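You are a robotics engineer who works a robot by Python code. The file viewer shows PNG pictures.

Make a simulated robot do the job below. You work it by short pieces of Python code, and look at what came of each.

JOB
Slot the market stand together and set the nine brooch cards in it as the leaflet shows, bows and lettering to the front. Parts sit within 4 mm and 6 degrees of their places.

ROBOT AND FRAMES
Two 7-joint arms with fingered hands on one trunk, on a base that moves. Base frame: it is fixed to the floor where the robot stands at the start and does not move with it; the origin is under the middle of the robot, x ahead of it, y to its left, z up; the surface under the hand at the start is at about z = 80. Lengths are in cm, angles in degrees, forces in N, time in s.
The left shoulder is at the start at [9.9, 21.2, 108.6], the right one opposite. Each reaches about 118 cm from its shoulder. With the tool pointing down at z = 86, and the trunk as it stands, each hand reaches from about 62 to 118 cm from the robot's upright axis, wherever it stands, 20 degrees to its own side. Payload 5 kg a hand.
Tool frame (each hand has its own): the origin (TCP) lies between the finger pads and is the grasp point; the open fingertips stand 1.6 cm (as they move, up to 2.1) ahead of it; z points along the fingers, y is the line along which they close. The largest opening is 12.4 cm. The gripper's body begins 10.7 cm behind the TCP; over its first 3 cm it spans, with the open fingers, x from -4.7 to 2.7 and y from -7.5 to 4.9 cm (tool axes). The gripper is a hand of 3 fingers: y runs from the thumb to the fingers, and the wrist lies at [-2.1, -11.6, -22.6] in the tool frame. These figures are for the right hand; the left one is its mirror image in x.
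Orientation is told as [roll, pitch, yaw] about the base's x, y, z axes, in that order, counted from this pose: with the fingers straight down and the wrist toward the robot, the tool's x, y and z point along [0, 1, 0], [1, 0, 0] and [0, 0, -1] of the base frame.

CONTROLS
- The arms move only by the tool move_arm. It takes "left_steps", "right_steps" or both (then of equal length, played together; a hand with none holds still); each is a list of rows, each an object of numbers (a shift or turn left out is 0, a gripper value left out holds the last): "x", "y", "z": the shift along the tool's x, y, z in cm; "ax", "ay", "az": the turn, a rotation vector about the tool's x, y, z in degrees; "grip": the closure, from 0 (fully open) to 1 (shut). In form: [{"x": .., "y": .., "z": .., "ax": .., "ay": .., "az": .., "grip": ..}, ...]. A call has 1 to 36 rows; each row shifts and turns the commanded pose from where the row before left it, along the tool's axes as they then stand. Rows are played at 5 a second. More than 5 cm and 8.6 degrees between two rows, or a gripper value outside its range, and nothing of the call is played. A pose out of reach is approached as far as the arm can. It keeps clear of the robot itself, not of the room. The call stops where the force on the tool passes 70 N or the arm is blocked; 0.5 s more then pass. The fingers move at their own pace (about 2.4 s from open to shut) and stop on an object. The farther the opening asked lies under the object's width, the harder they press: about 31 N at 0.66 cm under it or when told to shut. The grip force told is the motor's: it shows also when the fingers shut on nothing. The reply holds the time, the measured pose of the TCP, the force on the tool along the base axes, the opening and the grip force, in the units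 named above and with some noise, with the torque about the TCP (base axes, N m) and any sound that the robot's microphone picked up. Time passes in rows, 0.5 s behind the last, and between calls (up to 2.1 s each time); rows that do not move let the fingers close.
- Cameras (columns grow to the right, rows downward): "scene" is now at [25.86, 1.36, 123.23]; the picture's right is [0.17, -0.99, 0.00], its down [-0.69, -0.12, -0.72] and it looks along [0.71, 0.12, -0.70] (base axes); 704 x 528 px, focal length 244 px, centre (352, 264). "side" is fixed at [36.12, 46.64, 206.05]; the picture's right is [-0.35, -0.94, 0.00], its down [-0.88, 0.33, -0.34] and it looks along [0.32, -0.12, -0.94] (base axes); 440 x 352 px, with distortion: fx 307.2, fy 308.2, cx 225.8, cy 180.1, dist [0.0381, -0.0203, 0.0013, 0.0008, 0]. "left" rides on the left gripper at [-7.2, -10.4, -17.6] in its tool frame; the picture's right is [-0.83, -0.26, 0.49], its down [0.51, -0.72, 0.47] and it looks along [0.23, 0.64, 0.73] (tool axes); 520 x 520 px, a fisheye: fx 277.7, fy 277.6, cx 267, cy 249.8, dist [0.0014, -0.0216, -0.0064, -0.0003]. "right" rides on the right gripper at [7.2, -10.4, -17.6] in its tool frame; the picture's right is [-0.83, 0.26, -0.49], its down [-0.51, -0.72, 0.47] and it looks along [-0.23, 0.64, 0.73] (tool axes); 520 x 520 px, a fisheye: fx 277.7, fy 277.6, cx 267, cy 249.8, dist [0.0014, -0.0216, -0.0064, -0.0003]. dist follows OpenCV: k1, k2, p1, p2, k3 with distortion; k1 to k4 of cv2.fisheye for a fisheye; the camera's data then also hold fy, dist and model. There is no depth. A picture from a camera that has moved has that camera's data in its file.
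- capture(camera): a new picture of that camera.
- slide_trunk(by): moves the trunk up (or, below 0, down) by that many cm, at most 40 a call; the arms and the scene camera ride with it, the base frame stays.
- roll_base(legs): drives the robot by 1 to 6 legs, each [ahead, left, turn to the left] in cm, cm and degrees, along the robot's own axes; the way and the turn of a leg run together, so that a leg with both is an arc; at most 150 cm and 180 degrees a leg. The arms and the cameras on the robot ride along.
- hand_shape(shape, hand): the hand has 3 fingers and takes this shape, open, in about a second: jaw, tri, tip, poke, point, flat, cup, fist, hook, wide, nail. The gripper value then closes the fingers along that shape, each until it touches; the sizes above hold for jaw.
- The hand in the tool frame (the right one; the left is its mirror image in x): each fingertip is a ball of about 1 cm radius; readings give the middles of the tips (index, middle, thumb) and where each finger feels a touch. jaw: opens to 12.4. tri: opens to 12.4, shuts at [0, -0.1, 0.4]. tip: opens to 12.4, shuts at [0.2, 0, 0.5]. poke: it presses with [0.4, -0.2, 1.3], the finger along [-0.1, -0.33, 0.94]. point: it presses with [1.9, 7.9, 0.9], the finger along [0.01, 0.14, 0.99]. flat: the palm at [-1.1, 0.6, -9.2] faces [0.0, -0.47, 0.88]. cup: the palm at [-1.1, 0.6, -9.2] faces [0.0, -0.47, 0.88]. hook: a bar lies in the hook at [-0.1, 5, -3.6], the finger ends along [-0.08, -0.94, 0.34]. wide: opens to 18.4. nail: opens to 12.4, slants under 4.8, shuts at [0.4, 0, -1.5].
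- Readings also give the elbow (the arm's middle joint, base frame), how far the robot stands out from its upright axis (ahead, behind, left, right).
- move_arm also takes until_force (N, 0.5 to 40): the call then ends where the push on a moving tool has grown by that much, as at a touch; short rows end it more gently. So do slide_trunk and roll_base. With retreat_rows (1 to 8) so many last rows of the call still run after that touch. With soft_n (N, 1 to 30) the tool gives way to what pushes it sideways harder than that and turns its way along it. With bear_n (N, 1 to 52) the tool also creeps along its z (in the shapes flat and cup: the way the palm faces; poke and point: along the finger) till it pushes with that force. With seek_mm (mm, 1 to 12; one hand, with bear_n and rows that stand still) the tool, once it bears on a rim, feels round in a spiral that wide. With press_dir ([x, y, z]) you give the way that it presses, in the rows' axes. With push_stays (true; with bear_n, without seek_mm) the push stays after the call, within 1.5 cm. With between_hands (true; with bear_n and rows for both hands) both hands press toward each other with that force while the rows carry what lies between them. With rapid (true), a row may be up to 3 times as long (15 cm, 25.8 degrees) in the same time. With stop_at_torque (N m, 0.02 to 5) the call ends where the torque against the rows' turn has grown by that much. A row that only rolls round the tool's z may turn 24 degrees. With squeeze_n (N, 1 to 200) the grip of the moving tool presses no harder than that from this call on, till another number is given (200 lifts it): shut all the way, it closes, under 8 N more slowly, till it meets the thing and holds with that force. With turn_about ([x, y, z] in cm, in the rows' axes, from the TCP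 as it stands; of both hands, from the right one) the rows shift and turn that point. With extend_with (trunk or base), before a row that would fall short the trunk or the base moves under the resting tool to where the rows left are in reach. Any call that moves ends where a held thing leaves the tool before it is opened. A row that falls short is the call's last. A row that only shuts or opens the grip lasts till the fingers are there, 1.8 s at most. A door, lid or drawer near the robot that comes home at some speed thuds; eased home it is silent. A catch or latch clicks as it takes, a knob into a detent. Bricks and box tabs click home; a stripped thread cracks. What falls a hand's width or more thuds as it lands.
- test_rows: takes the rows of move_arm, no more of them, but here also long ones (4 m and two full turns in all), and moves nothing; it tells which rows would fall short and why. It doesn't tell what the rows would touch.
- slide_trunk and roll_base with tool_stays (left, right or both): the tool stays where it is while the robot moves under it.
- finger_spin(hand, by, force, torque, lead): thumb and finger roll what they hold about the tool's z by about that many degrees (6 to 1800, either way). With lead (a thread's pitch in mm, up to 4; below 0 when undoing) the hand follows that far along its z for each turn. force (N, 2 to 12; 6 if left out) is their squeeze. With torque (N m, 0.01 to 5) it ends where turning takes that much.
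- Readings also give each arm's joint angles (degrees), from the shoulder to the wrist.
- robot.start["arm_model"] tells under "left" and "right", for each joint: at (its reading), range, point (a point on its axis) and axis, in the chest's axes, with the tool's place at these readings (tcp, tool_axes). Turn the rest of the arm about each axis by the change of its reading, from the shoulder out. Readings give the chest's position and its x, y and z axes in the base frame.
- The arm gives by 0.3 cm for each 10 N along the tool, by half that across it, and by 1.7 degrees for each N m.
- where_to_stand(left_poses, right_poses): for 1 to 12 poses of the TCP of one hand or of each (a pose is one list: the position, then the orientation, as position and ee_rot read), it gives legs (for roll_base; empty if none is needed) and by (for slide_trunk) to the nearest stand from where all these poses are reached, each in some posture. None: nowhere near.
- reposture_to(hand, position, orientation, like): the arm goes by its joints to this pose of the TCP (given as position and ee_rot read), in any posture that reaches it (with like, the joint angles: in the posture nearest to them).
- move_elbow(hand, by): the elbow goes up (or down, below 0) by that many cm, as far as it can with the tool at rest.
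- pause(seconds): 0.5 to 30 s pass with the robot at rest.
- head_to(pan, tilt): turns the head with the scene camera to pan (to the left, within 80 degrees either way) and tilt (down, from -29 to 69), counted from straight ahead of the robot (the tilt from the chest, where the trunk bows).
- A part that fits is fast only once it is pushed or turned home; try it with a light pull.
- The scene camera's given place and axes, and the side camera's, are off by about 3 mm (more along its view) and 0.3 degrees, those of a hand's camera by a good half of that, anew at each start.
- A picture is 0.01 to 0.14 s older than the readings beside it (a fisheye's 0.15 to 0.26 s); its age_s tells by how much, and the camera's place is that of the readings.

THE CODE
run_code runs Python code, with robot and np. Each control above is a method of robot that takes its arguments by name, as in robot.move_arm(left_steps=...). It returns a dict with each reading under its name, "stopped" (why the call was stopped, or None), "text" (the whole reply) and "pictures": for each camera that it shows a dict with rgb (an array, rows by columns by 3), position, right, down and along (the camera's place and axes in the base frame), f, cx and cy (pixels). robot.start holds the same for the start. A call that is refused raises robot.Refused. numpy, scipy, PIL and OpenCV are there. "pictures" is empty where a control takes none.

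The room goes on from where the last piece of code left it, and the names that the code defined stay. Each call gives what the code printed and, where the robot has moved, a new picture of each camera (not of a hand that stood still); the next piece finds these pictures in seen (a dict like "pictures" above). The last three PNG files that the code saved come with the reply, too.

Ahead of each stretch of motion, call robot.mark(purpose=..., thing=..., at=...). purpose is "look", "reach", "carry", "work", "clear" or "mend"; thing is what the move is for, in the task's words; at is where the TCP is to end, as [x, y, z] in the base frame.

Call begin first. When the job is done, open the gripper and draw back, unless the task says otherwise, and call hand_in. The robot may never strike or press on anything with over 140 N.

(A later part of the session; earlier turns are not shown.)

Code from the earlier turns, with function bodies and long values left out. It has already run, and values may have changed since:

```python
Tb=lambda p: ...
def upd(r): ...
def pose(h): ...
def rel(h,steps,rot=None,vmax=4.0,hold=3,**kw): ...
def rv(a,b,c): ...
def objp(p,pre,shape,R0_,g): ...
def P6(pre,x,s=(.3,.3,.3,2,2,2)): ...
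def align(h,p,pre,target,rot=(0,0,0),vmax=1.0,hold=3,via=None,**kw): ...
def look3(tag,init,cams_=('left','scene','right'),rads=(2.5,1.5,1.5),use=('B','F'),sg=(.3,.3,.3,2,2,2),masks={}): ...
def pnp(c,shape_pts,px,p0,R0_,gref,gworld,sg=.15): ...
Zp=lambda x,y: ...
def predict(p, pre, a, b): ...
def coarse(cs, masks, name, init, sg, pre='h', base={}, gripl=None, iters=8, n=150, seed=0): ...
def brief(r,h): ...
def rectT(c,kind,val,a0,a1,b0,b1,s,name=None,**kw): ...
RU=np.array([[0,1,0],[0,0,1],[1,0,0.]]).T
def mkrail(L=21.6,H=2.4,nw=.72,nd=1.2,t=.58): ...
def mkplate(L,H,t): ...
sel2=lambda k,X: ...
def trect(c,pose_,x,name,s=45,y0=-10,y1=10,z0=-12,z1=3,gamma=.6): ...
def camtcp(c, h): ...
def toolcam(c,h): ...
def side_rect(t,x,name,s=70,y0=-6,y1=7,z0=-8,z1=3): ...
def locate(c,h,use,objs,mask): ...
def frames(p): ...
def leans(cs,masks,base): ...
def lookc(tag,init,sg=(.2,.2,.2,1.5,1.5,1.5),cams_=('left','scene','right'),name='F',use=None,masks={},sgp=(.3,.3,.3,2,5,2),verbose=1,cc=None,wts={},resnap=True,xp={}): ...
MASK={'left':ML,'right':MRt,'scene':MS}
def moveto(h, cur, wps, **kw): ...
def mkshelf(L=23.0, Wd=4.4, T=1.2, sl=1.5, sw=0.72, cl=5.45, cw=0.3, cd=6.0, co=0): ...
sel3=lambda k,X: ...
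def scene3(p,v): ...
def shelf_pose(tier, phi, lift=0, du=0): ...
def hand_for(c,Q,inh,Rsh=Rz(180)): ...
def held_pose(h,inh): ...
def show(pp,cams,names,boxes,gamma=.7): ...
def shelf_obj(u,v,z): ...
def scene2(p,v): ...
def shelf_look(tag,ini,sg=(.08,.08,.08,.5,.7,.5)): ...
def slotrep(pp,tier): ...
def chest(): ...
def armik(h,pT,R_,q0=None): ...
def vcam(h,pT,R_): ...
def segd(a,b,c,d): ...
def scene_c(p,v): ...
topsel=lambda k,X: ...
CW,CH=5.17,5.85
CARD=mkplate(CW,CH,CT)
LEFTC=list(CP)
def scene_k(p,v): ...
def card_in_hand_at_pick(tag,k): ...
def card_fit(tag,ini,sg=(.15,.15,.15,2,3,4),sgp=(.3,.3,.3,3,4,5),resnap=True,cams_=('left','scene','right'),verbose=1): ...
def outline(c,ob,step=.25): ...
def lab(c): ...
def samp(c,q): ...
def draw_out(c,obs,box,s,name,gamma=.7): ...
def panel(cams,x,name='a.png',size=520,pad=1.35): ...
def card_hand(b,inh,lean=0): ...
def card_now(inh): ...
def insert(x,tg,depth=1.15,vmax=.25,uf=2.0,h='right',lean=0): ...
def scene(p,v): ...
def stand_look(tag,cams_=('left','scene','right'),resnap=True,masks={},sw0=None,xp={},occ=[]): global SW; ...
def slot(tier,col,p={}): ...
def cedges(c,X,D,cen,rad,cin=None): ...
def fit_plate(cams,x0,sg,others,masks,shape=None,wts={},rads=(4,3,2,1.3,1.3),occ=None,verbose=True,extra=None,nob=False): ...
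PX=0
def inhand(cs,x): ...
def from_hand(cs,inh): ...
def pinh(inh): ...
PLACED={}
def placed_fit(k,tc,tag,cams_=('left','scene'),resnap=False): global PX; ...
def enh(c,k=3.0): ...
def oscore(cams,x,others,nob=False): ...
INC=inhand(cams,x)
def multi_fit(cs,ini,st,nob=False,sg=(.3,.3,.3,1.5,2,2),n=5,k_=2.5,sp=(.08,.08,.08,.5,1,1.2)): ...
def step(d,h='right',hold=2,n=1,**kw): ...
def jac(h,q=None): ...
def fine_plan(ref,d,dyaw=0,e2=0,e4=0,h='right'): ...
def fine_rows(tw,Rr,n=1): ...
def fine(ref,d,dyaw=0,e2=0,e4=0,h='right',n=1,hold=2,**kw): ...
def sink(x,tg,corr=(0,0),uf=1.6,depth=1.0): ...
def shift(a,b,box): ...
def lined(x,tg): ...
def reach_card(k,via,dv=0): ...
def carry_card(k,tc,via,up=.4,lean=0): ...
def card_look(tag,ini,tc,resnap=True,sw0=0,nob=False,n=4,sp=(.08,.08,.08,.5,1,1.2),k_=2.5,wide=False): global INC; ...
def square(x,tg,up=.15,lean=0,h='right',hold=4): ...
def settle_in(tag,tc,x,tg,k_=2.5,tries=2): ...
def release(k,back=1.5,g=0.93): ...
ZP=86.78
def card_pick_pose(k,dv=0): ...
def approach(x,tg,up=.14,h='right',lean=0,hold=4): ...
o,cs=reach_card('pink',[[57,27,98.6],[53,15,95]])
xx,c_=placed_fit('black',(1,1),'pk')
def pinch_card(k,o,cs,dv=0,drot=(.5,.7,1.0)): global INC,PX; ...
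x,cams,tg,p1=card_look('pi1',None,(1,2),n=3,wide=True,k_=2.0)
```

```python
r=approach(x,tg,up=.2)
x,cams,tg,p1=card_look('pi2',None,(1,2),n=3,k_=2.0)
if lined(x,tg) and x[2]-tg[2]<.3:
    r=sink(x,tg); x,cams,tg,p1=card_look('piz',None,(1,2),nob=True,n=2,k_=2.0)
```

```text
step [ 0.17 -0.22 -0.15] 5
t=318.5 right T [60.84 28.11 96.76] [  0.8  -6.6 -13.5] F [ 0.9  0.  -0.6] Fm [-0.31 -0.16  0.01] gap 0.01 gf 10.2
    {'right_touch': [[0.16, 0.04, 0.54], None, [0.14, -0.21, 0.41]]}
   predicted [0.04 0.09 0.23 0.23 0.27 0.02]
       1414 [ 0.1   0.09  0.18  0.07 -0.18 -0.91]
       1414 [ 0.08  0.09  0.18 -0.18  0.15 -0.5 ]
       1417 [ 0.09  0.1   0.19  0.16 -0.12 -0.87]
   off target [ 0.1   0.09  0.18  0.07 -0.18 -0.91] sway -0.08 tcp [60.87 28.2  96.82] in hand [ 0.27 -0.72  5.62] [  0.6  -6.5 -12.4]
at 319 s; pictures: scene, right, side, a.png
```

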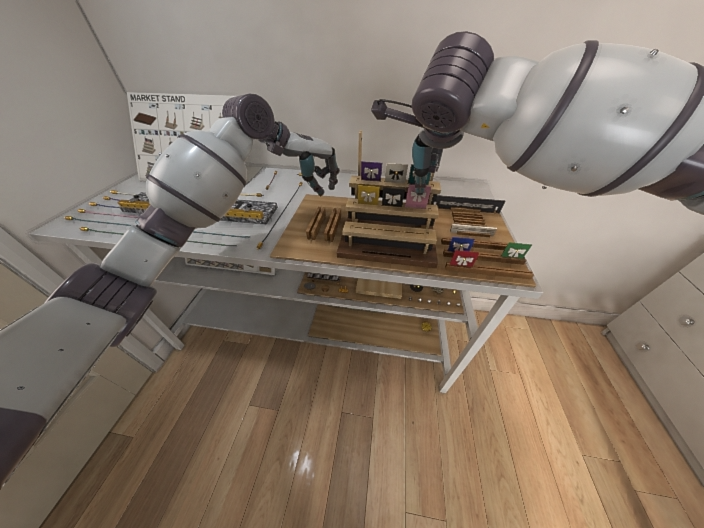

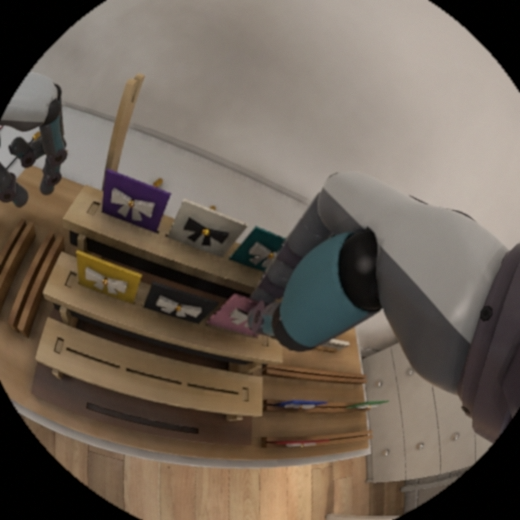

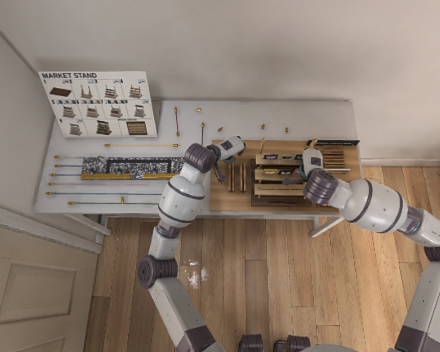

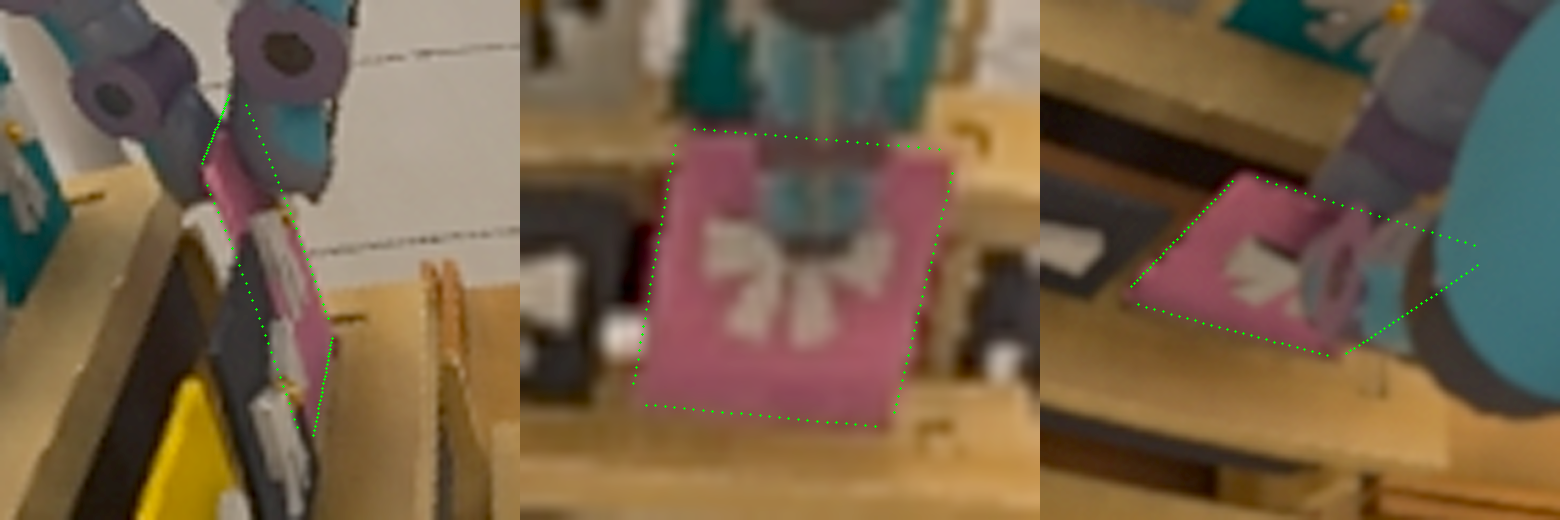

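```python
INC2=INC
xa,ca,_,_=card_look('pi1',np.r_[tg+[-.26,.11,.6],-1.13,.8,1.73],(1,2),resnap=False,n=1,k_=2.0); INC1=INC
def avg_inh(L): return (np.mean([a[0] for a in L],0),Rot.from_matrix(np.array([a[1] for a in L])).mean().as_matrix())
INC=avg_inh([INC1,INC2])
r=step([-0.07,-0.09,-0.07],n=5,hold=3)
x,cams,tg,p1=card_look('pi3',None,(1,2),n=3,k_=2.0)
xm=from_hand(cams,avg_inh([INC1,INC2,INC])); print((xm-np.r_[tg,0,0,0]).round(2))
if lined(xm,tg):
    r=sink(xm,tg); x,cams,tg,p1=card_look('piz',None,(1,2),nob=True,n=2,k_=2.0)
```

```text
predicted [-0.26  0.12  0.6  -1.13  0.8   1.73]
       1642 [-0.26  0.12  0.6  -1.06  0.83  1.77]
   off target [-0.26  0.12  0.6  -1.06  0.83  1.77] sway -0.07 tcp [60.64 28.34 97.2 ] in hand [ 0.26 -0.78  5.56] [  0.5  -7.  -13.4]
t=320.2 right T [60.79 27.89 96.65] [  0.8  -6.7 -13.5] F [-0.1 -0.   0.1] Fm [-0.07 -0.03  0.18] gap 0.01 gf 9.9
    {'right_touch': [[0.26, 0.02, 0.46], None, [0.18, -0.22, 0.39]]}
   dq [-0.1  0.2 -0.1  0.2 -0.1  0.   0.1]
   predicted [-0.02 -0.06  0.1   0.17  0.09 -0.43]
       1441 [-0.03  0.04  0.06  0.94  0.21 -0.44]
       1451 [-0.03  0.04  0.06  0.82  0.29 -0.33]
       1433 [-0.03  0.05  0.06  1.    0.29 -0.26]
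   off target [-0.03  0.05  0.06  1.    0.29 -0.26] sway -0.08 tcp [60.79 28.04 96.72] in hand [ 0.37 -0.78  5.62] [ -0.2  -7.2 -12.9]
[-0.02 -0.02  0.09  0.45  0.15 -0.37]
t=322.1 right T [60.65 27.92 95.68] [  0.8  -6.5 -13.4] F [0.2 0.5 0.6] gap 0.01 gf 9.7 STOP stopped in row 7 (right hand): the force on the tool changed by as much as was asked; the commanded pose now l
    {'right_touch': [[0.2, 0.04, 0.5], None, [0.15, -0.21, 0.38]]}
   predicted [-0.06  0.09 -0.92  1.08  0.28 -0.23]
       926 [-0.14  0.04 -0.98  1.16  1.26  0.35]
       926 [-0.14  0.02 -0.97  0.86  1.26  0.31]
   off target [-0.14  0.04 -0.98  1.16  1.26  0.35] sway 0.08 tcp [60.76 28.04 95.74] in hand [ 0.31 -0.86  5.67] [ -0.1  -8.1 -13.5]
at 322 s; pictures: scene, right, side, a.png
```

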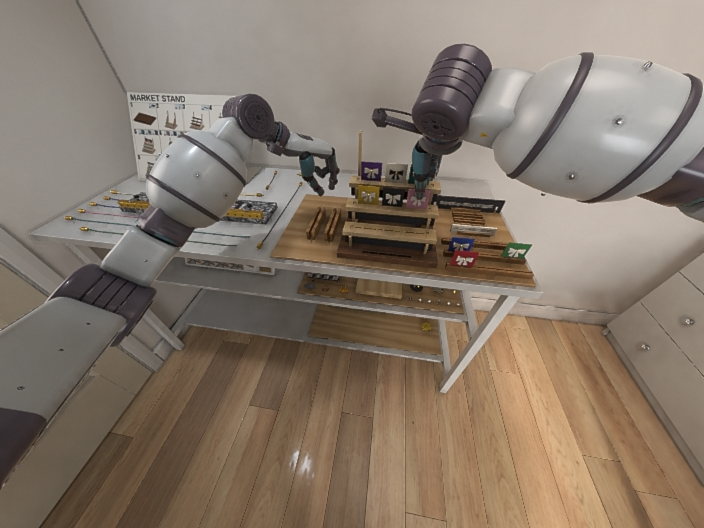

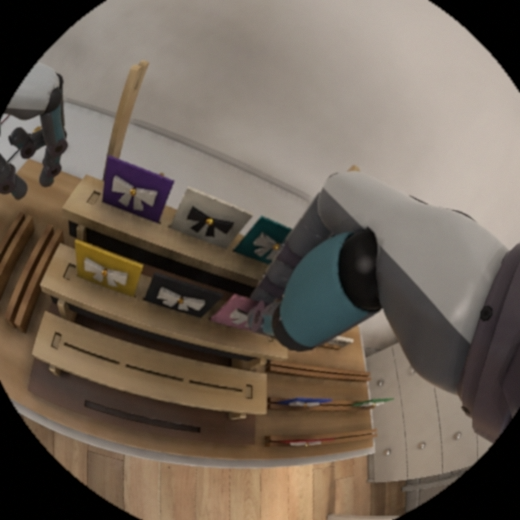

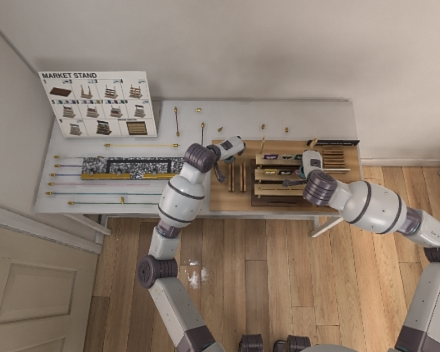

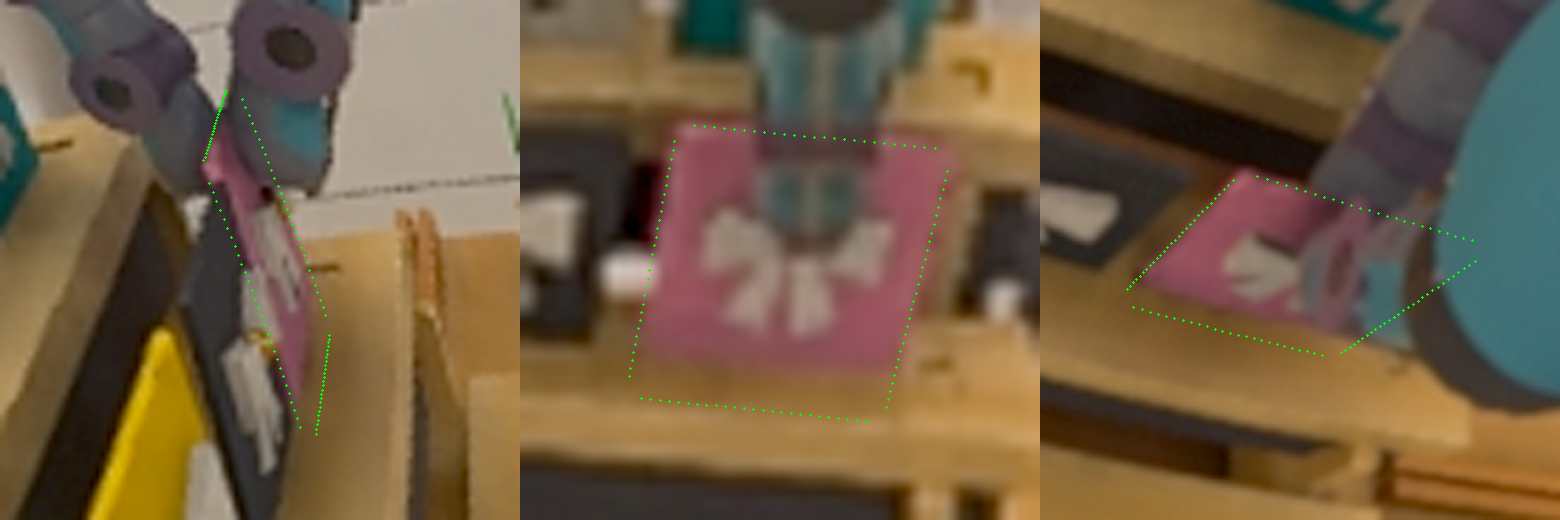

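```python
r=release('pink')
o,cs=reach_card('green',[[57.5,21,98.2],[56,9,94.5]])
draw(cs['r'],[o[k] for k in LEFTC],(90,180,370,400),4,'r.png',MASK['right'],.7,list(o.values()))
xx,c_=placed_fit('pink',(1,2),'pk'); panel(c_,xx,'b.png')
```

```text
open 0.77 None
t=325.2 right T [59.24 27.95 98.91] [  0.8  -6.6 -13.4] F [ 0.4 -0.1  0.8] gap 0.77 gf 0.1
t=327.8 right T [55.84  3.17 86.8 ] [  0.3  -5.6 -10.5] F [ 0.6 -0.4  0.1] Fm [-0.02 -0.14 -0.22] gap 1.45 gf 0.0
   tips [[0.18, 1.87, 0.65], [-1.28, -0.55, -5.61], [-0.01, -1.94, 0.27]] None
tcp by camera [55.78  3.21 87.  ] [ -0.   -5.7 -10.5]  pinch point [55.62  3.37 86.07]  in tool [ 0.13 -0.28  0.9 ] {'u': np.float64(0.0), 'v': np.float64(-0.02), 'b': np.float64(-0.89)}
plate [60.78 28.44 89.77  0.13 -1.04 -0.05] sd [0.05 0.06 0.08 0.77 0.75 0.65] {'left': '37/0.10', 'scene': '25/0.11'}
   pink off [-0.02 -0.   -1.22] tilt [ 0.1 -1.  -0.1] sway -0.14
at 328 s; pictures: scene, right, side, r.png, b.png
```

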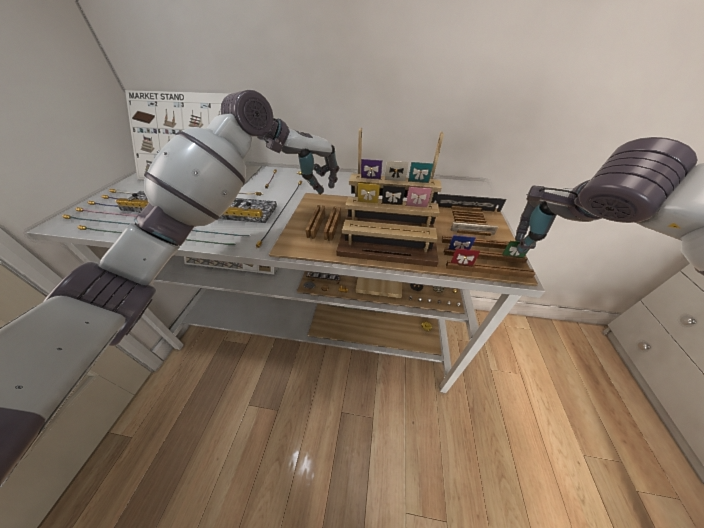

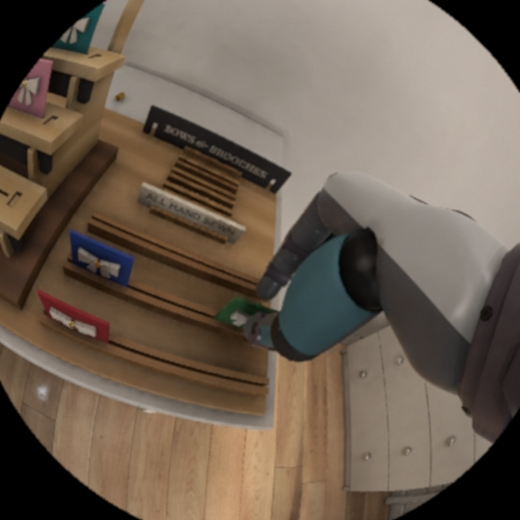

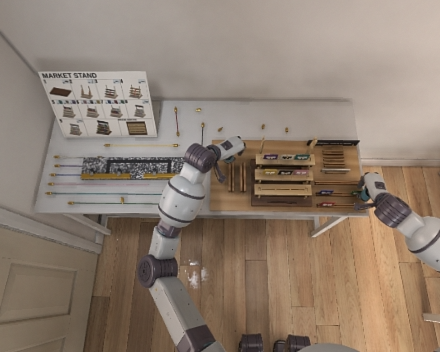

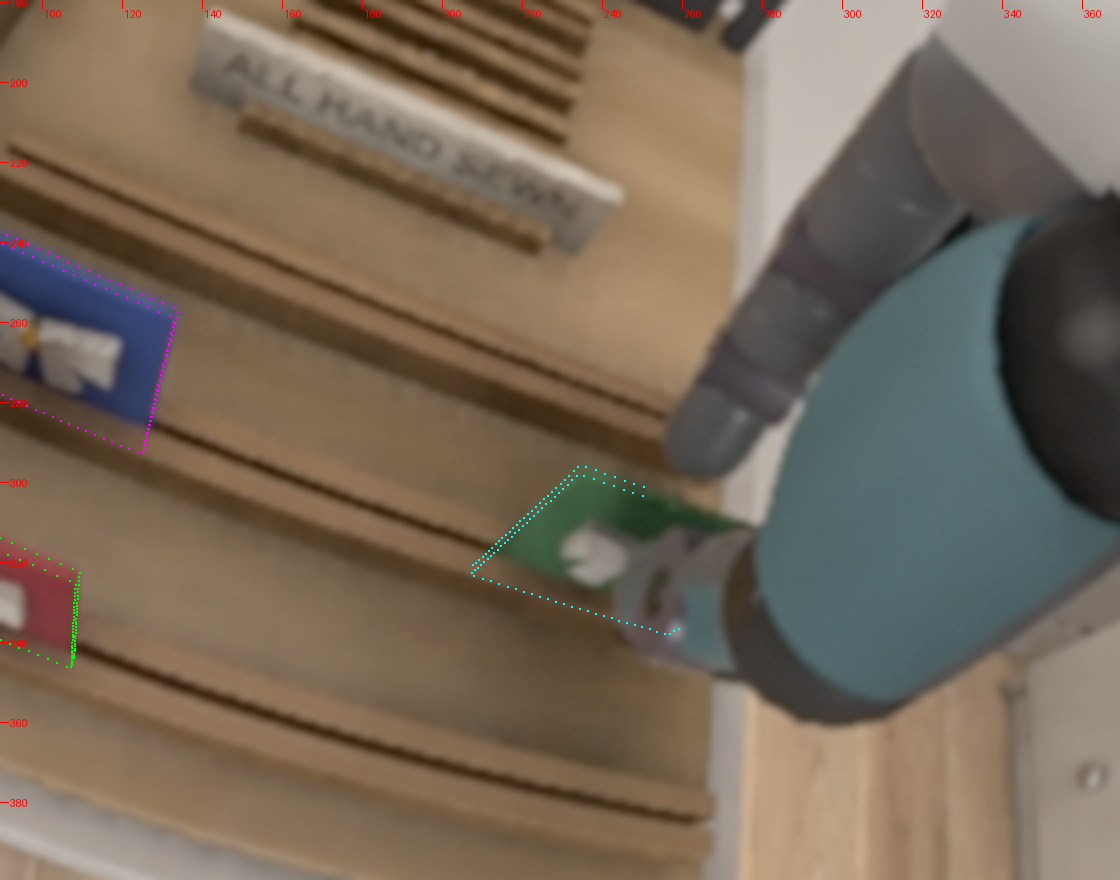

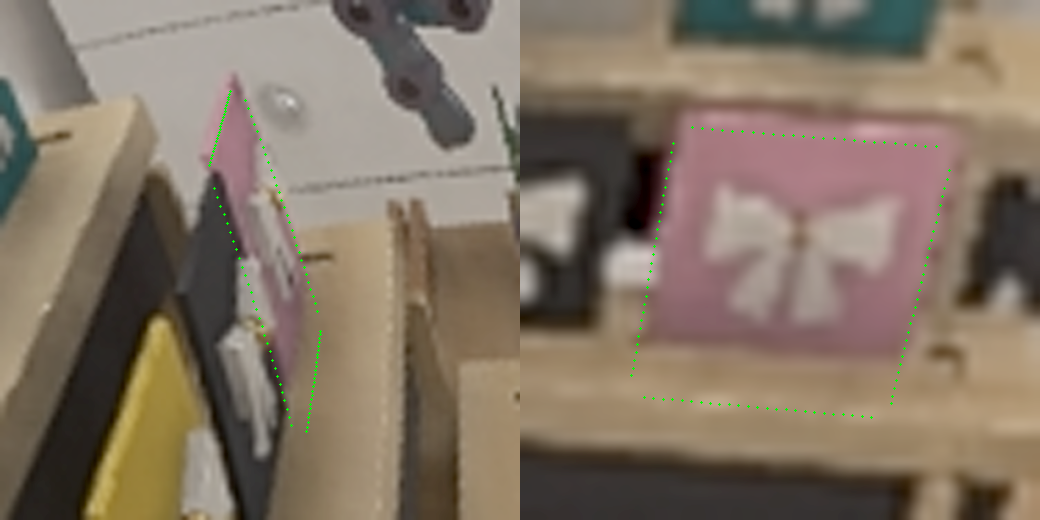

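```python
PLACED['pink']=(CARD,slot(1,2)-[0,0,.96],rv(0,-.5,0)@RU)
r=pinch_card('green',o,cs)
r=carry_card('green',(0,0),lambda pH:[[54,12,95],[53.4,30,95],pH+[-1.3,-1.5,1.4]],up=.6)
x,cams,tg,p1=card_look('gr1',None,(0,0),n=3,wide=True,k_=2.0)
```

```text
t=329.3 right T [55.83  3.2  86.78] [  0.3  -5.6 -10.5] F [ 0.3  0.1 -0.3] Fm [-0.14 -0.22  0.02] gap 0.01 gf 10.0
    {'right_touch': [[0.24, -0.13, 0.46], None, [0.09, -0.45, 0.54]]}
   corr [-0. -0. -0.] [[0.35, 0.59, 0.48], [-1.3, -0.35, -6.47], [0.0, -1.21, 0.3]]
   expect [ 0.17 -0.56  5.58] [ -0.4  -6.5 -11.5]
t=330.2 right T [55.85  3.24 88.84] [  0.2  -5.7 -10.5] F [-0.2  0.9 -1. ] gap 0.01 gf 9.6
    {'right_touch': [[0.21, -0.14, 0.52], None, [0.15, -0.42, 0.49]]}
t=333.9 right T [55.68 40.4  92.94] [ -0.8  -6.5 -11.6] F [-0.4  0.3  0.2] Fm [-0.13  0.32 -0.27] gap 0.05 gf 9.9
    {'right_touch': [[0.25, -0.02, 0.47], None, [0.23, -0.36, 0.35]]}
   predicted [-0.01  0.16  0.41 -0.34  0.17 -0.13]
   wide [1569, 1631, 1284, 1213, 1312, 1385, 1216, 1027, 1615, 1622]
       1625 [-0.07  0.34  0.31  0.65  0.98  3.07]
       1627 [-0.07  0.34  0.31  0.62  0.98  3.08]
       1577 [-0.03  0.31  0.24  0.61  1.01  2.47]
   off target [-0.07  0.34  0.31  0.65  0.98  3.07] sway -0.04 tcp [55.68 40.5  93.01] in hand [ 0.34 -0.66  5.67] [ -1.2  -7.5 -14.6]
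at 334 s; pictures: scene, right, side, a.png
```

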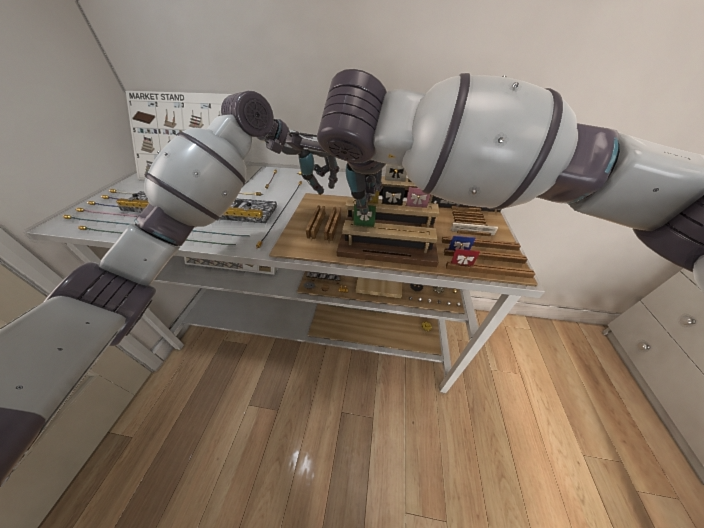

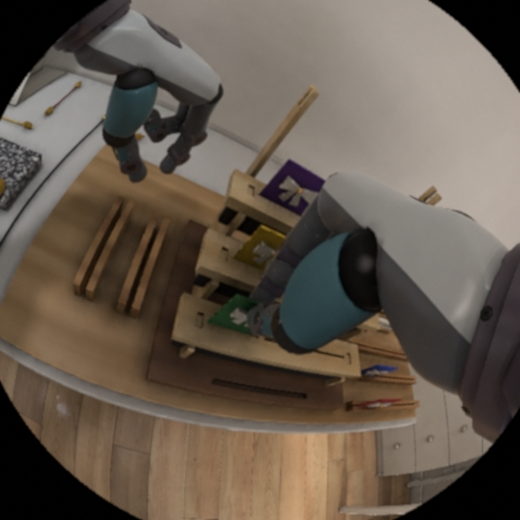

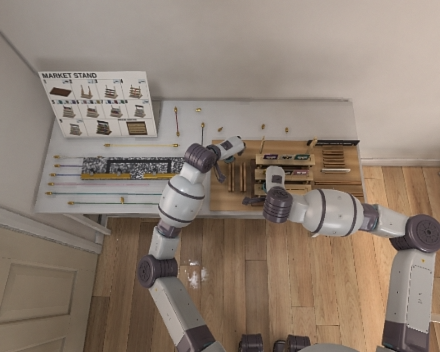

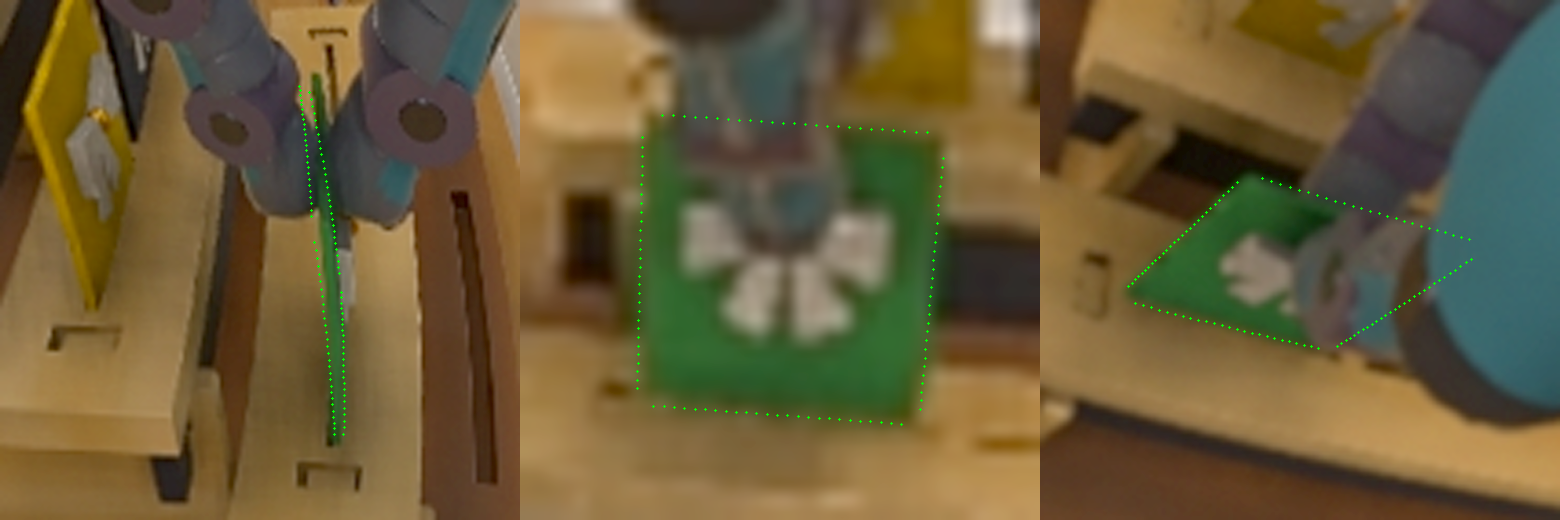

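```python
def chroma(c,k):
    f=c['rgb'].astype(np.float32); R_,G,B=f[...,0],f[...,1],f[...,2]
    if k=='green': return np.clip(G-(R_*.75+B*.25)-4,0,None)*(G>B+6)
    if k=='red': return np.clip(R_-1.55*G-2,0,None)
    if k=='blue': return np.clip(B-G*1.15-6,0,None)*(B>R_*1.45)
def extent(c,x,rows):
    q=proj(c,wverts((CARD,np.array(x[:3]),rv(*x[3:])@RU))[None].reshape(-1,3)); ob=(CARD,np.array(x[:3]),rv(*x[3:])@RU); V=wverts(ob)
    E=[(i,j) for i in range(8) for j in range(i) if sorted(np.abs((V[i]-V[j])@ob[2])>.01)==[False,False,True]]
    lo=np.full(len(rows),1e9); hi=-lo
    for i,j in E:
        P=proj(c,V[i]+np.linspace(0,1,6)[:,None]*(V[j]-V[i])); o_=np.argsort(P[:,1]); P=P[o_]
        m=(rows>=P[0,1])&(rows<=P[-1,1]); xx=np.interp(rows,P[:,1],P[:,0]); lo=np.where(m,np.minimum(lo,xx),lo); hi=np.where(m,np.maximum(hi,xx),hi)
    return lo,hi
def thin_fit(cs,k,ini,st,nob=False,k_=2.0,show=True):
    c=cs['left']; Cm=chroma(c,k); x=np.array(ini,float); ce={j:enh(cs[j],k_) for j in('scene','right')}
    for it in range(2):
        q=proj(c,wverts((CARD,x[:3],rv(*x[3:])@RU))); rows=np.arange(int(q[:,1].min())+3,int(q[:,1].max())-2); lo,hi=extent(c,x,rows); R_=[];Cn=[];Wt=[]
        for y,a,b in zip(rows,lo,hi):
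            if a>1e8: continue
            xs=np.arange(int((a+b)/2)-5,int((a+b)/2)+7); w=Cm[y,xs]
            if w.max()>5: w=np.clip(w-.25*w.max(),0,None); R_.append(y); Cn.append((w*xs).sum()/w.sum())
        R_=np.array(R_);Cn=np.array(Cn)
        def ex(x):
            lo,hi=extent(c,x,R_); e=np.where(lo<1e8,(lo+hi)/2-Cn,0)/.3; return np.sign(e)*np.sqrt(np.log1p(e*e))*.7
        x=fit_plate(ce,x,(.3,.3,.3,1.5,2,2),st,MASK,wts={'scene':.5},rads=(3,2,1.3) if it==0 else (1.5,1.3),verbose=False,nob=nob,extra=ex)
    lo,hi=extent(c,x,R_); e=(lo+hi)/2-Cn; print('      thin rows',len(R_),'med',np.median(np.abs(e)).round(2),'score',round(oscore(ce,x,st)))
    return x
def card_look0(tag,k,tc,ini=None,resnap=True,nob=False):
    global INC
    i0=card_now(INC) if ini is None else ini
    p1,cs=stand_look(tag,resnap=resnap,sw0=0,occ=[(CARD,np.array(i0[:3]),rv(*i0[3:])@RU)]+list(PLACED.values())); st=list(scene(p1,'').values())+list(PLACED.values())
    if ini is None: ini=from_hand(cs,INC)
    tg=slot(*tc,p1); T6=np.r_[tg,0,0,0]; print('   predicted',(ini-T6).round(2))
    x=thin_fit(cs,k,ini,st,nob); INC=inhand(cs,x)
    print('   off target',(x-T6).round(2),'sway',round(p1['sw'],2),'tcp',camtcp(cs['right'],'right')[0].round(2),'in hand',pinh(INC)); panel({j:enh(cs[j],1.6) for j in cs},x)
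    return x,cs,tg,p1
x,cams,tg,p1=card_look0('gr1','green',(0,0),ini=x,resnap=False)
zoom(enh(cams['left'],1.6),(440,105,500,240),8,'b.png',grid=10,gamma=.7)
```

```text
predicted [-0.07  0.34  0.31  0.65  0.98  3.07]
      thin rows 81 med 0.14 score 875
   off target [-0.11  0.3   0.39 -0.12  0.09  0.55] sway -0.04 tcp [55.69 40.5  93.01] in hand [ 0.28 -0.69  5.58] [ -0.6  -6.5 -12.1]
at 334 s; pictures: a.png, b.png
```

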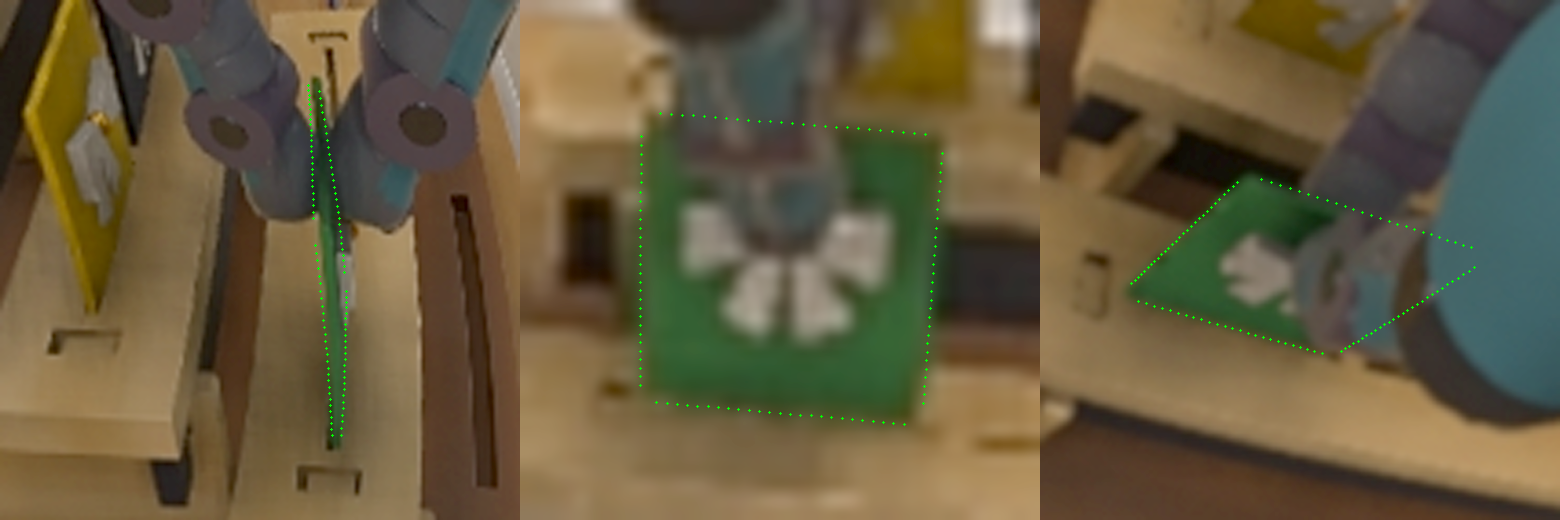

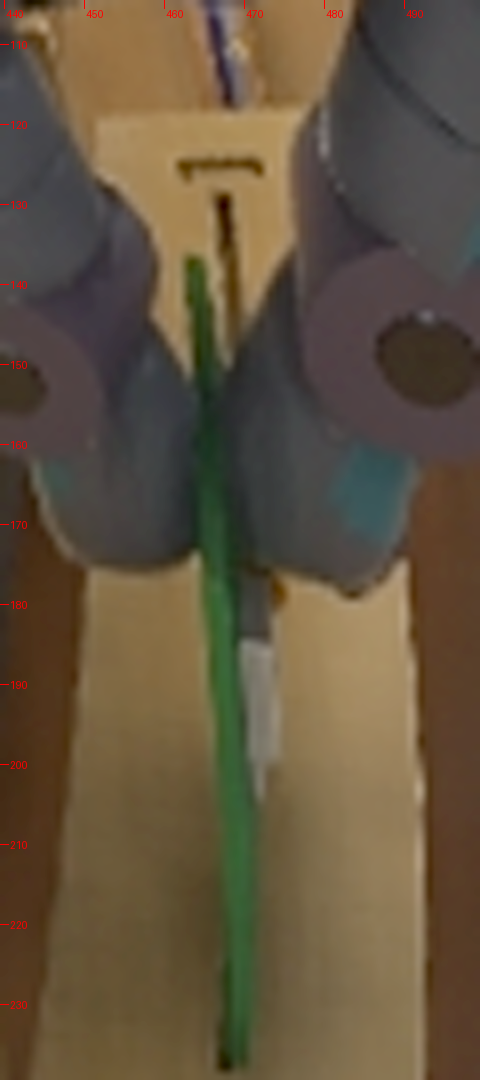

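```python
def wood_edges(c,x,k,st,rad):
    ob=(CARD,np.array(x[:3]),rv(*x[3:])@RU); V=wverts(ob); I,J,F,cen=outline(c,ob,.2); X=V[I]*(1-F)+V[J]*F; D=V[J]-V[I]; D/=np.linalg.norm(D,axis=1)[:,None]
    s=vis(c,X,st,MASK['left']); I,J,F,X,D=I[s],J[s],F[s],X[s],D[s]
    uv=proj(c,X); t=proj(c,X+.05*D)-uv; t/=np.linalg.norm(t,axis=1)[:,None]; n=np.c_[-t[:,1],t[:,0]]
    lo,hi=extent(c,x,uv[:,1]); n*=np.sign(n[:,0]*(uv[:,0]-(lo+hi)/2)+1e-9)[:,None]
    ss=np.arange(-rad-1,rad+2.51,.125); P=samp(c,uv[:,None]+n[:,None]*ss[None,:,None]); ch=P[...,1 if k=='red' else 0]
    g=ch[:,8:]-ch[:,:-8]; g=g[:,:len(ss)-8-12]; i=g.argmax(1); r=np.arange(len(X)); s0=ss[4:][i]
    out=P[r,np.minimum(i+4+14,len(ss)-1)]; ins=P[r,np.maximum(i+4-8,0)]
    okc={'green':ins[:,1]>ins[:,0]+6,'red':ins[:,0]>ins[:,1]*1.3,'blue':ins[:,2]>ins[:,0]+8}[k]
    ok=(g[r,i]>8)&(out[:,0]>out[:,2]+14)&(out[:,0]>out[:,1])&(out[:,1]>85)&okc&(i>0)&(i<g.shape[1]-1)
    return I[ok],J[ok],F[ok],(uv+n*s0[:,None])[ok],n[ok]
def thin_fit(cs,k,ini,st,nob=False,k_=2.0):
    c=cs['left']; x=np.array(ini,float); ce={j:enh(cs[j],k_) for j in('scene','right')}; x0=x.copy()
    for it,rad in enumerate((3.5,2.5,1.5,1.5)):
        I,J,F,q,n=wood_edges(c,x,k,st,rad)
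        def er(x): V=wverts((CARD,x[:3],rv(*x[3:])@RU)); return ((proj(c,V[I]*(1-F)+V[J]*F)-q)*n).sum(1)
        def ex(x):
            e=er(x)/(.35*max(1,rad/1.5)); return np.sign(e)*np.sqrt(np.log1p(e*e))*.7
        x=fit_plate(ce,x,(.3,.3,.3,1.5,2,2),st,MASK,wts={'scene':.5},rads=(min(rad,3),),verbose=False,nob=nob,extra=ex)
    print('      wood pts',len(I),'med',np.median(np.abs(er(x))).round(2),'mean',er(x).mean().round(2),'score',round(oscore(ce,x,st)))
    global WQ; WQ=q
    return x
for ini in (x,np.r_[tg+[-.07,.34,.31],.65,.98,3.07]):
    x,cams,tg,p1=card_look0('gr1','green',(0,0),ini=ini,resnap=False)
im=draw_out(enh(cams['left'],1.6),[(CARD,x[:3],rv(*x[3:])@RU)],(440,105,500,245),8,None); d=ImageDraw.Draw(im)
for p in WQ: X=(p[0]-440+.5)*8;Y=(p[1]-105+.5)*8; d.ellipse([X-1,Y-1,X+1,Y+1],fill=(255,0,0))
im.save('b.png')
```

```text
predicted [-0.11  0.3   0.39 -0.12  0.09  0.55]
      wood pts 13 med 0.25 mean 0.24 score 869
   off target [-0.17  0.33  0.53 -0.27 -0.36  0.39] sway -0.04 tcp [55.69 40.5  93.01] in hand [ 0.3  -0.74  5.43] [ -0.6  -6.  -12. ]
   predicted [-0.07  0.34  0.31  0.65  0.98  3.07]
      wood pts 13 med 0.25 mean 0.23 score 869
   off target [-0.17  0.33  0.53 -0.24 -0.36  0.4 ] sway -0.04 tcp [55.69 40.5  93.01] in hand [ 0.3  -0.74  5.44] [ -0.6  -6.  -12. ]
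at 334 s; pictures: a.png, b.png
```

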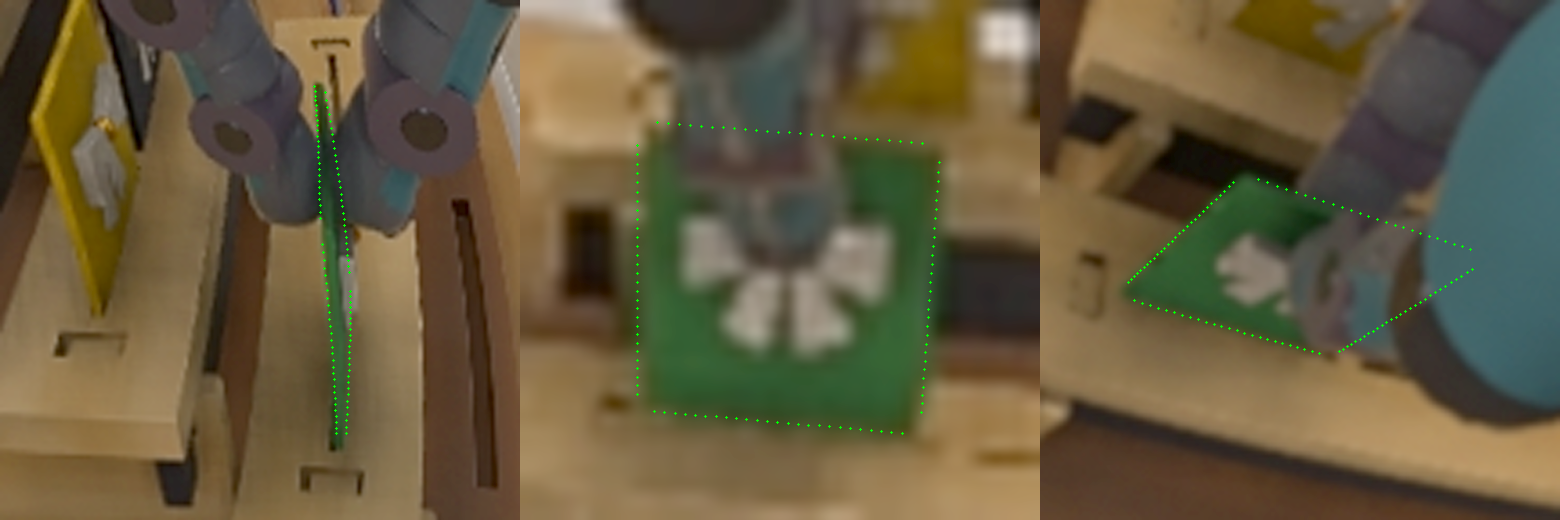

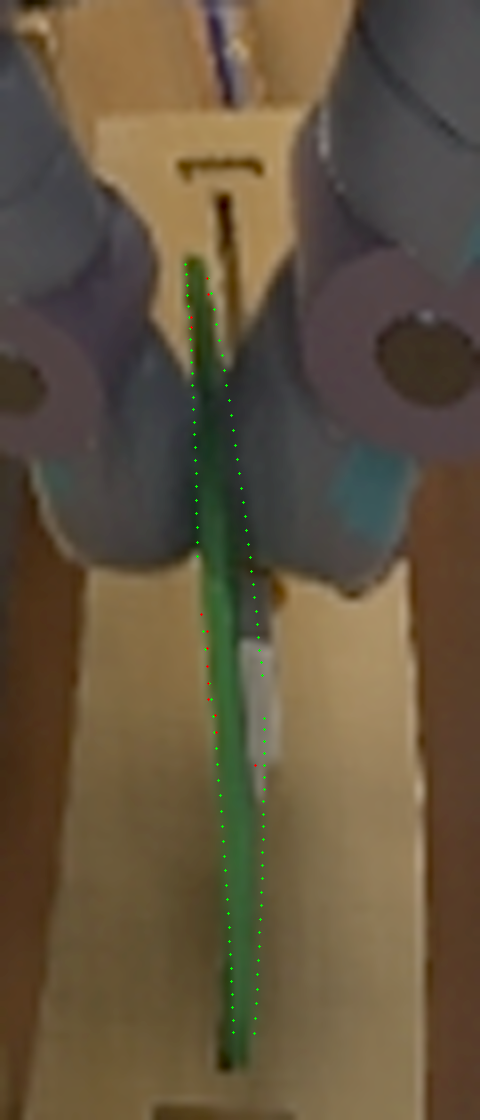

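```python
print(cams['left']['rgb'][215,460:478].tolist()); print(cams['left']['rgb'][142,458:472].tolist())
def wood_edges(c,x,k,st,rad):
    ob=(CARD,np.array(x[:3]),rv(*x[3:])@RU); V=wverts(ob); I,J,F,cen=outline(c,ob,.2); X=V[I]*(1-F)+V[J]*F; D=V[J]-V[I]; D/=np.linalg.norm(D,axis=1)[:,None]
    s=vis(c,X,st,MASK['left']); I,J,F,X,D=I[s],J[s],F[s],X[s],D[s]
    uv=proj(c,X); t=proj(c,X+.05*D)-uv; t/=np.linalg.norm(t,axis=1)[:,None]; n=np.c_[-t[:,1],t[:,0]]
    lo,hi=extent(c,x,uv[:,1]); n*=np.sign(n[:,0]*(uv[:,0]-(lo+hi)/2)+1e-9)[:,None]
    ss=np.arange(-rad-2,rad+2.51,.125); P=samp(c,uv[:,None]+n[:,None]*ss[None,:,None]); ch=P[...,1 if k=='red' else 0]
    g=ch[:,8:]-ch[:,:-8]; g[:,:8]=0; g=g[:,:len(ss)-8-12]; r=np.arange(len(X))
    # centroid of the rising flank
    i=g.argmax(1); idx=np.arange(g.shape[1])[None]; w=np.clip(g-.5*g[r,i][:,None],0,None)*(np.abs(idx-i[:,None])<9); s0=(w*ss[4:4+g.shape[1]]).sum(1)/(w.sum(1)+1e-9)
    out=P[r,np.minimum(i+4+14,len(ss)-1)]; ins=P[r,np.maximum(i+4-10,0)]
    okc={'green':ins[:,1]>ins[:,0]+3,'red':ins[:,0]>ins[:,1]*1.28,'blue':ins[:,2]>ins[:,0]+4}[k]
    ok=(g[r,i]>6)&(out[:,0]>out[:,2]+12)&(out[:,0]>out[:,1]-4)&(out[:,1]>55)&okc&(i>8)&(i<g.shape[1]-1)
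    return I[ok],J[ok],F[ok],(uv+n*s0[:,None])[ok],n[ok]
for ini in (np.r_[tg+[-.11,.3,.39],-.1,.1,.55],np.r_[tg+[-.07,.34,.31],.65,.98,3.07]):
    x,cams,tg,p1=card_look0('gr1','green',(0,0),ini=ini,resnap=False)
def thin_show(cams,x,name='b.png'):
    q=proj(cams['left'],wverts((CARD,x[:3],rv(*x[3:])@RU))); x0=int(q[:,0].mean())-25; y0=int(q[:,1].min())-15; y1=int(q[:,1].max())+15
    im=draw_out(enh(cams['left'],1.6),[(CARD,x[:3],rv(*x[3:])@RU)],(x0,y0,x0+50,y1),8,None); d=ImageDraw.Draw(im)
    for p in WQ: X=(p[0]-x0+.5)*8;Y=(p[1]-y0+.5)*8; d.ellipse([X-1,Y-1,X+1,Y+1],fill=(255,0,255))
    im.save(name)
thin_show(cams,x)
```

```text
[[57, 48, 33], [55, 46, 32], [54, 45, 30], [52, 43, 29], [50, 41, 27], [46, 38, 25], [44, 38, 25], [38, 41, 24], [38, 51, 31], [34, 55, 32], [36, 56, 35], [36, 48, 30], [50, 51, 36], [60, 54, 39], [65, 56, 41], [68, 58, 42], [70, 60, 43], [76, 65, 48]]
[[42, 34, 29], [83, 70, 55], [114, 95, 72], [118, 98, 70], [118, 104, 78], [41, 39, 17], [29, 37, 17], [34, 40, 21], [73, 69, 47], [121, 110, 89], [61, 47, 29], [50, 35, 18], [97, 81, 60], [120, 102, 81]]
   predicted [-0.11  0.3   0.39 -0.1   0.1   0.55]
      wood pts 63 med 0.21 mean -0.13 score 874
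   off target [-0.11  0.31  0.41 -0.53 -0.89  0.78] sway -0.04 tcp [55.69 40.5  93.01] in hand [ 0.29 -0.69  5.56] [ -0.4  -5.4 -12.4]
   predicted [-0.07  0.34  0.31  0.65  0.98  3.07]
      wood pts 63 med 0.22 mean -0.13 score 874
   off target [-0.11  0.31  0.41 -0.56 -0.89  0.77] sway -0.04 tcp [55.69 40.5  93.01] in hand [ 0.29 -0.69  5.56] [ -0.4  -5.4 -12.4]
at 334 s; pictures: a.png, b.png
```

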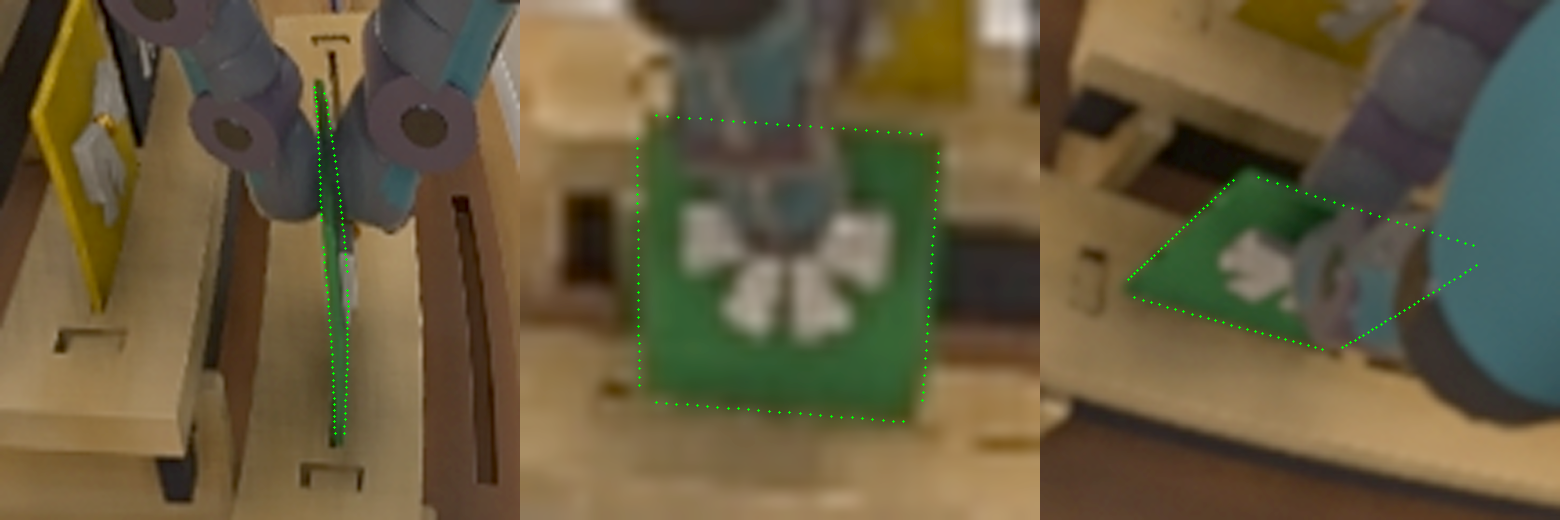

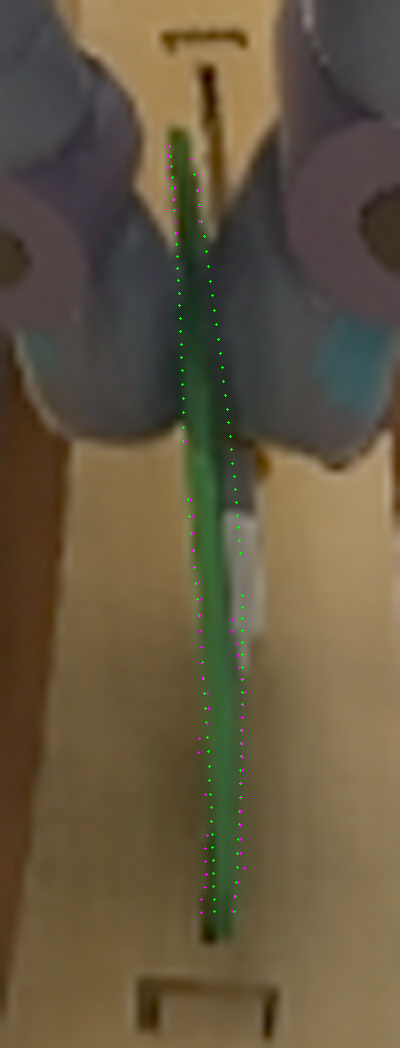

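```python
x[3]=-.3; x[4]=-.4; IH=[inhand(cams,x)]
r=approach(x,tg,up=.17)
x,cams,tg,p1=card_look0('gr2','green',(0,0)); thin_show(cams,x); IH.append(INC)
xm=from_hand(cams,avg_inh(IH)); print((xm-np.r_[tg,0,0,0]).round(2))
if lined(xm,tg) and lined(x,tg):
    r=sink(xm,tg); x,cams,tg,p1=card_look0('grz','green',(0,0),nob=True)
```

```text
step [ 0.14 -0.34  0.01] 4
t=335.8 right T [55.66 40.1  92.62] [ -0.4  -5.8 -12.1] F [ 0.6 -0.9 -0.1] Fm [ 0.02  0.05 -0.57] gap 0.05 gf 10.0
    {'right_touch': [[0.32, 0.03, 0.53], None, [0.19, -0.26, 0.45]]}
   predicted [-0.13 -0.04  0.07 -0.15 -0.32  0.21]
      wood pts 52 med 0.15 mean -0.18 score 880
   off target [-0.14 -0.02  0.13 -0.03 -0.26  0.27] sway -0.02 tcp [55.72 40.12 92.67] in hand [ 0.31 -0.7   5.5 ] [ -0.5  -5.5 -12.4]
[-0.14 -0.03  0.1   0.04 -0.04  0.24]
at 336 s; pictures: scene, right, side, a.png, b.png
```

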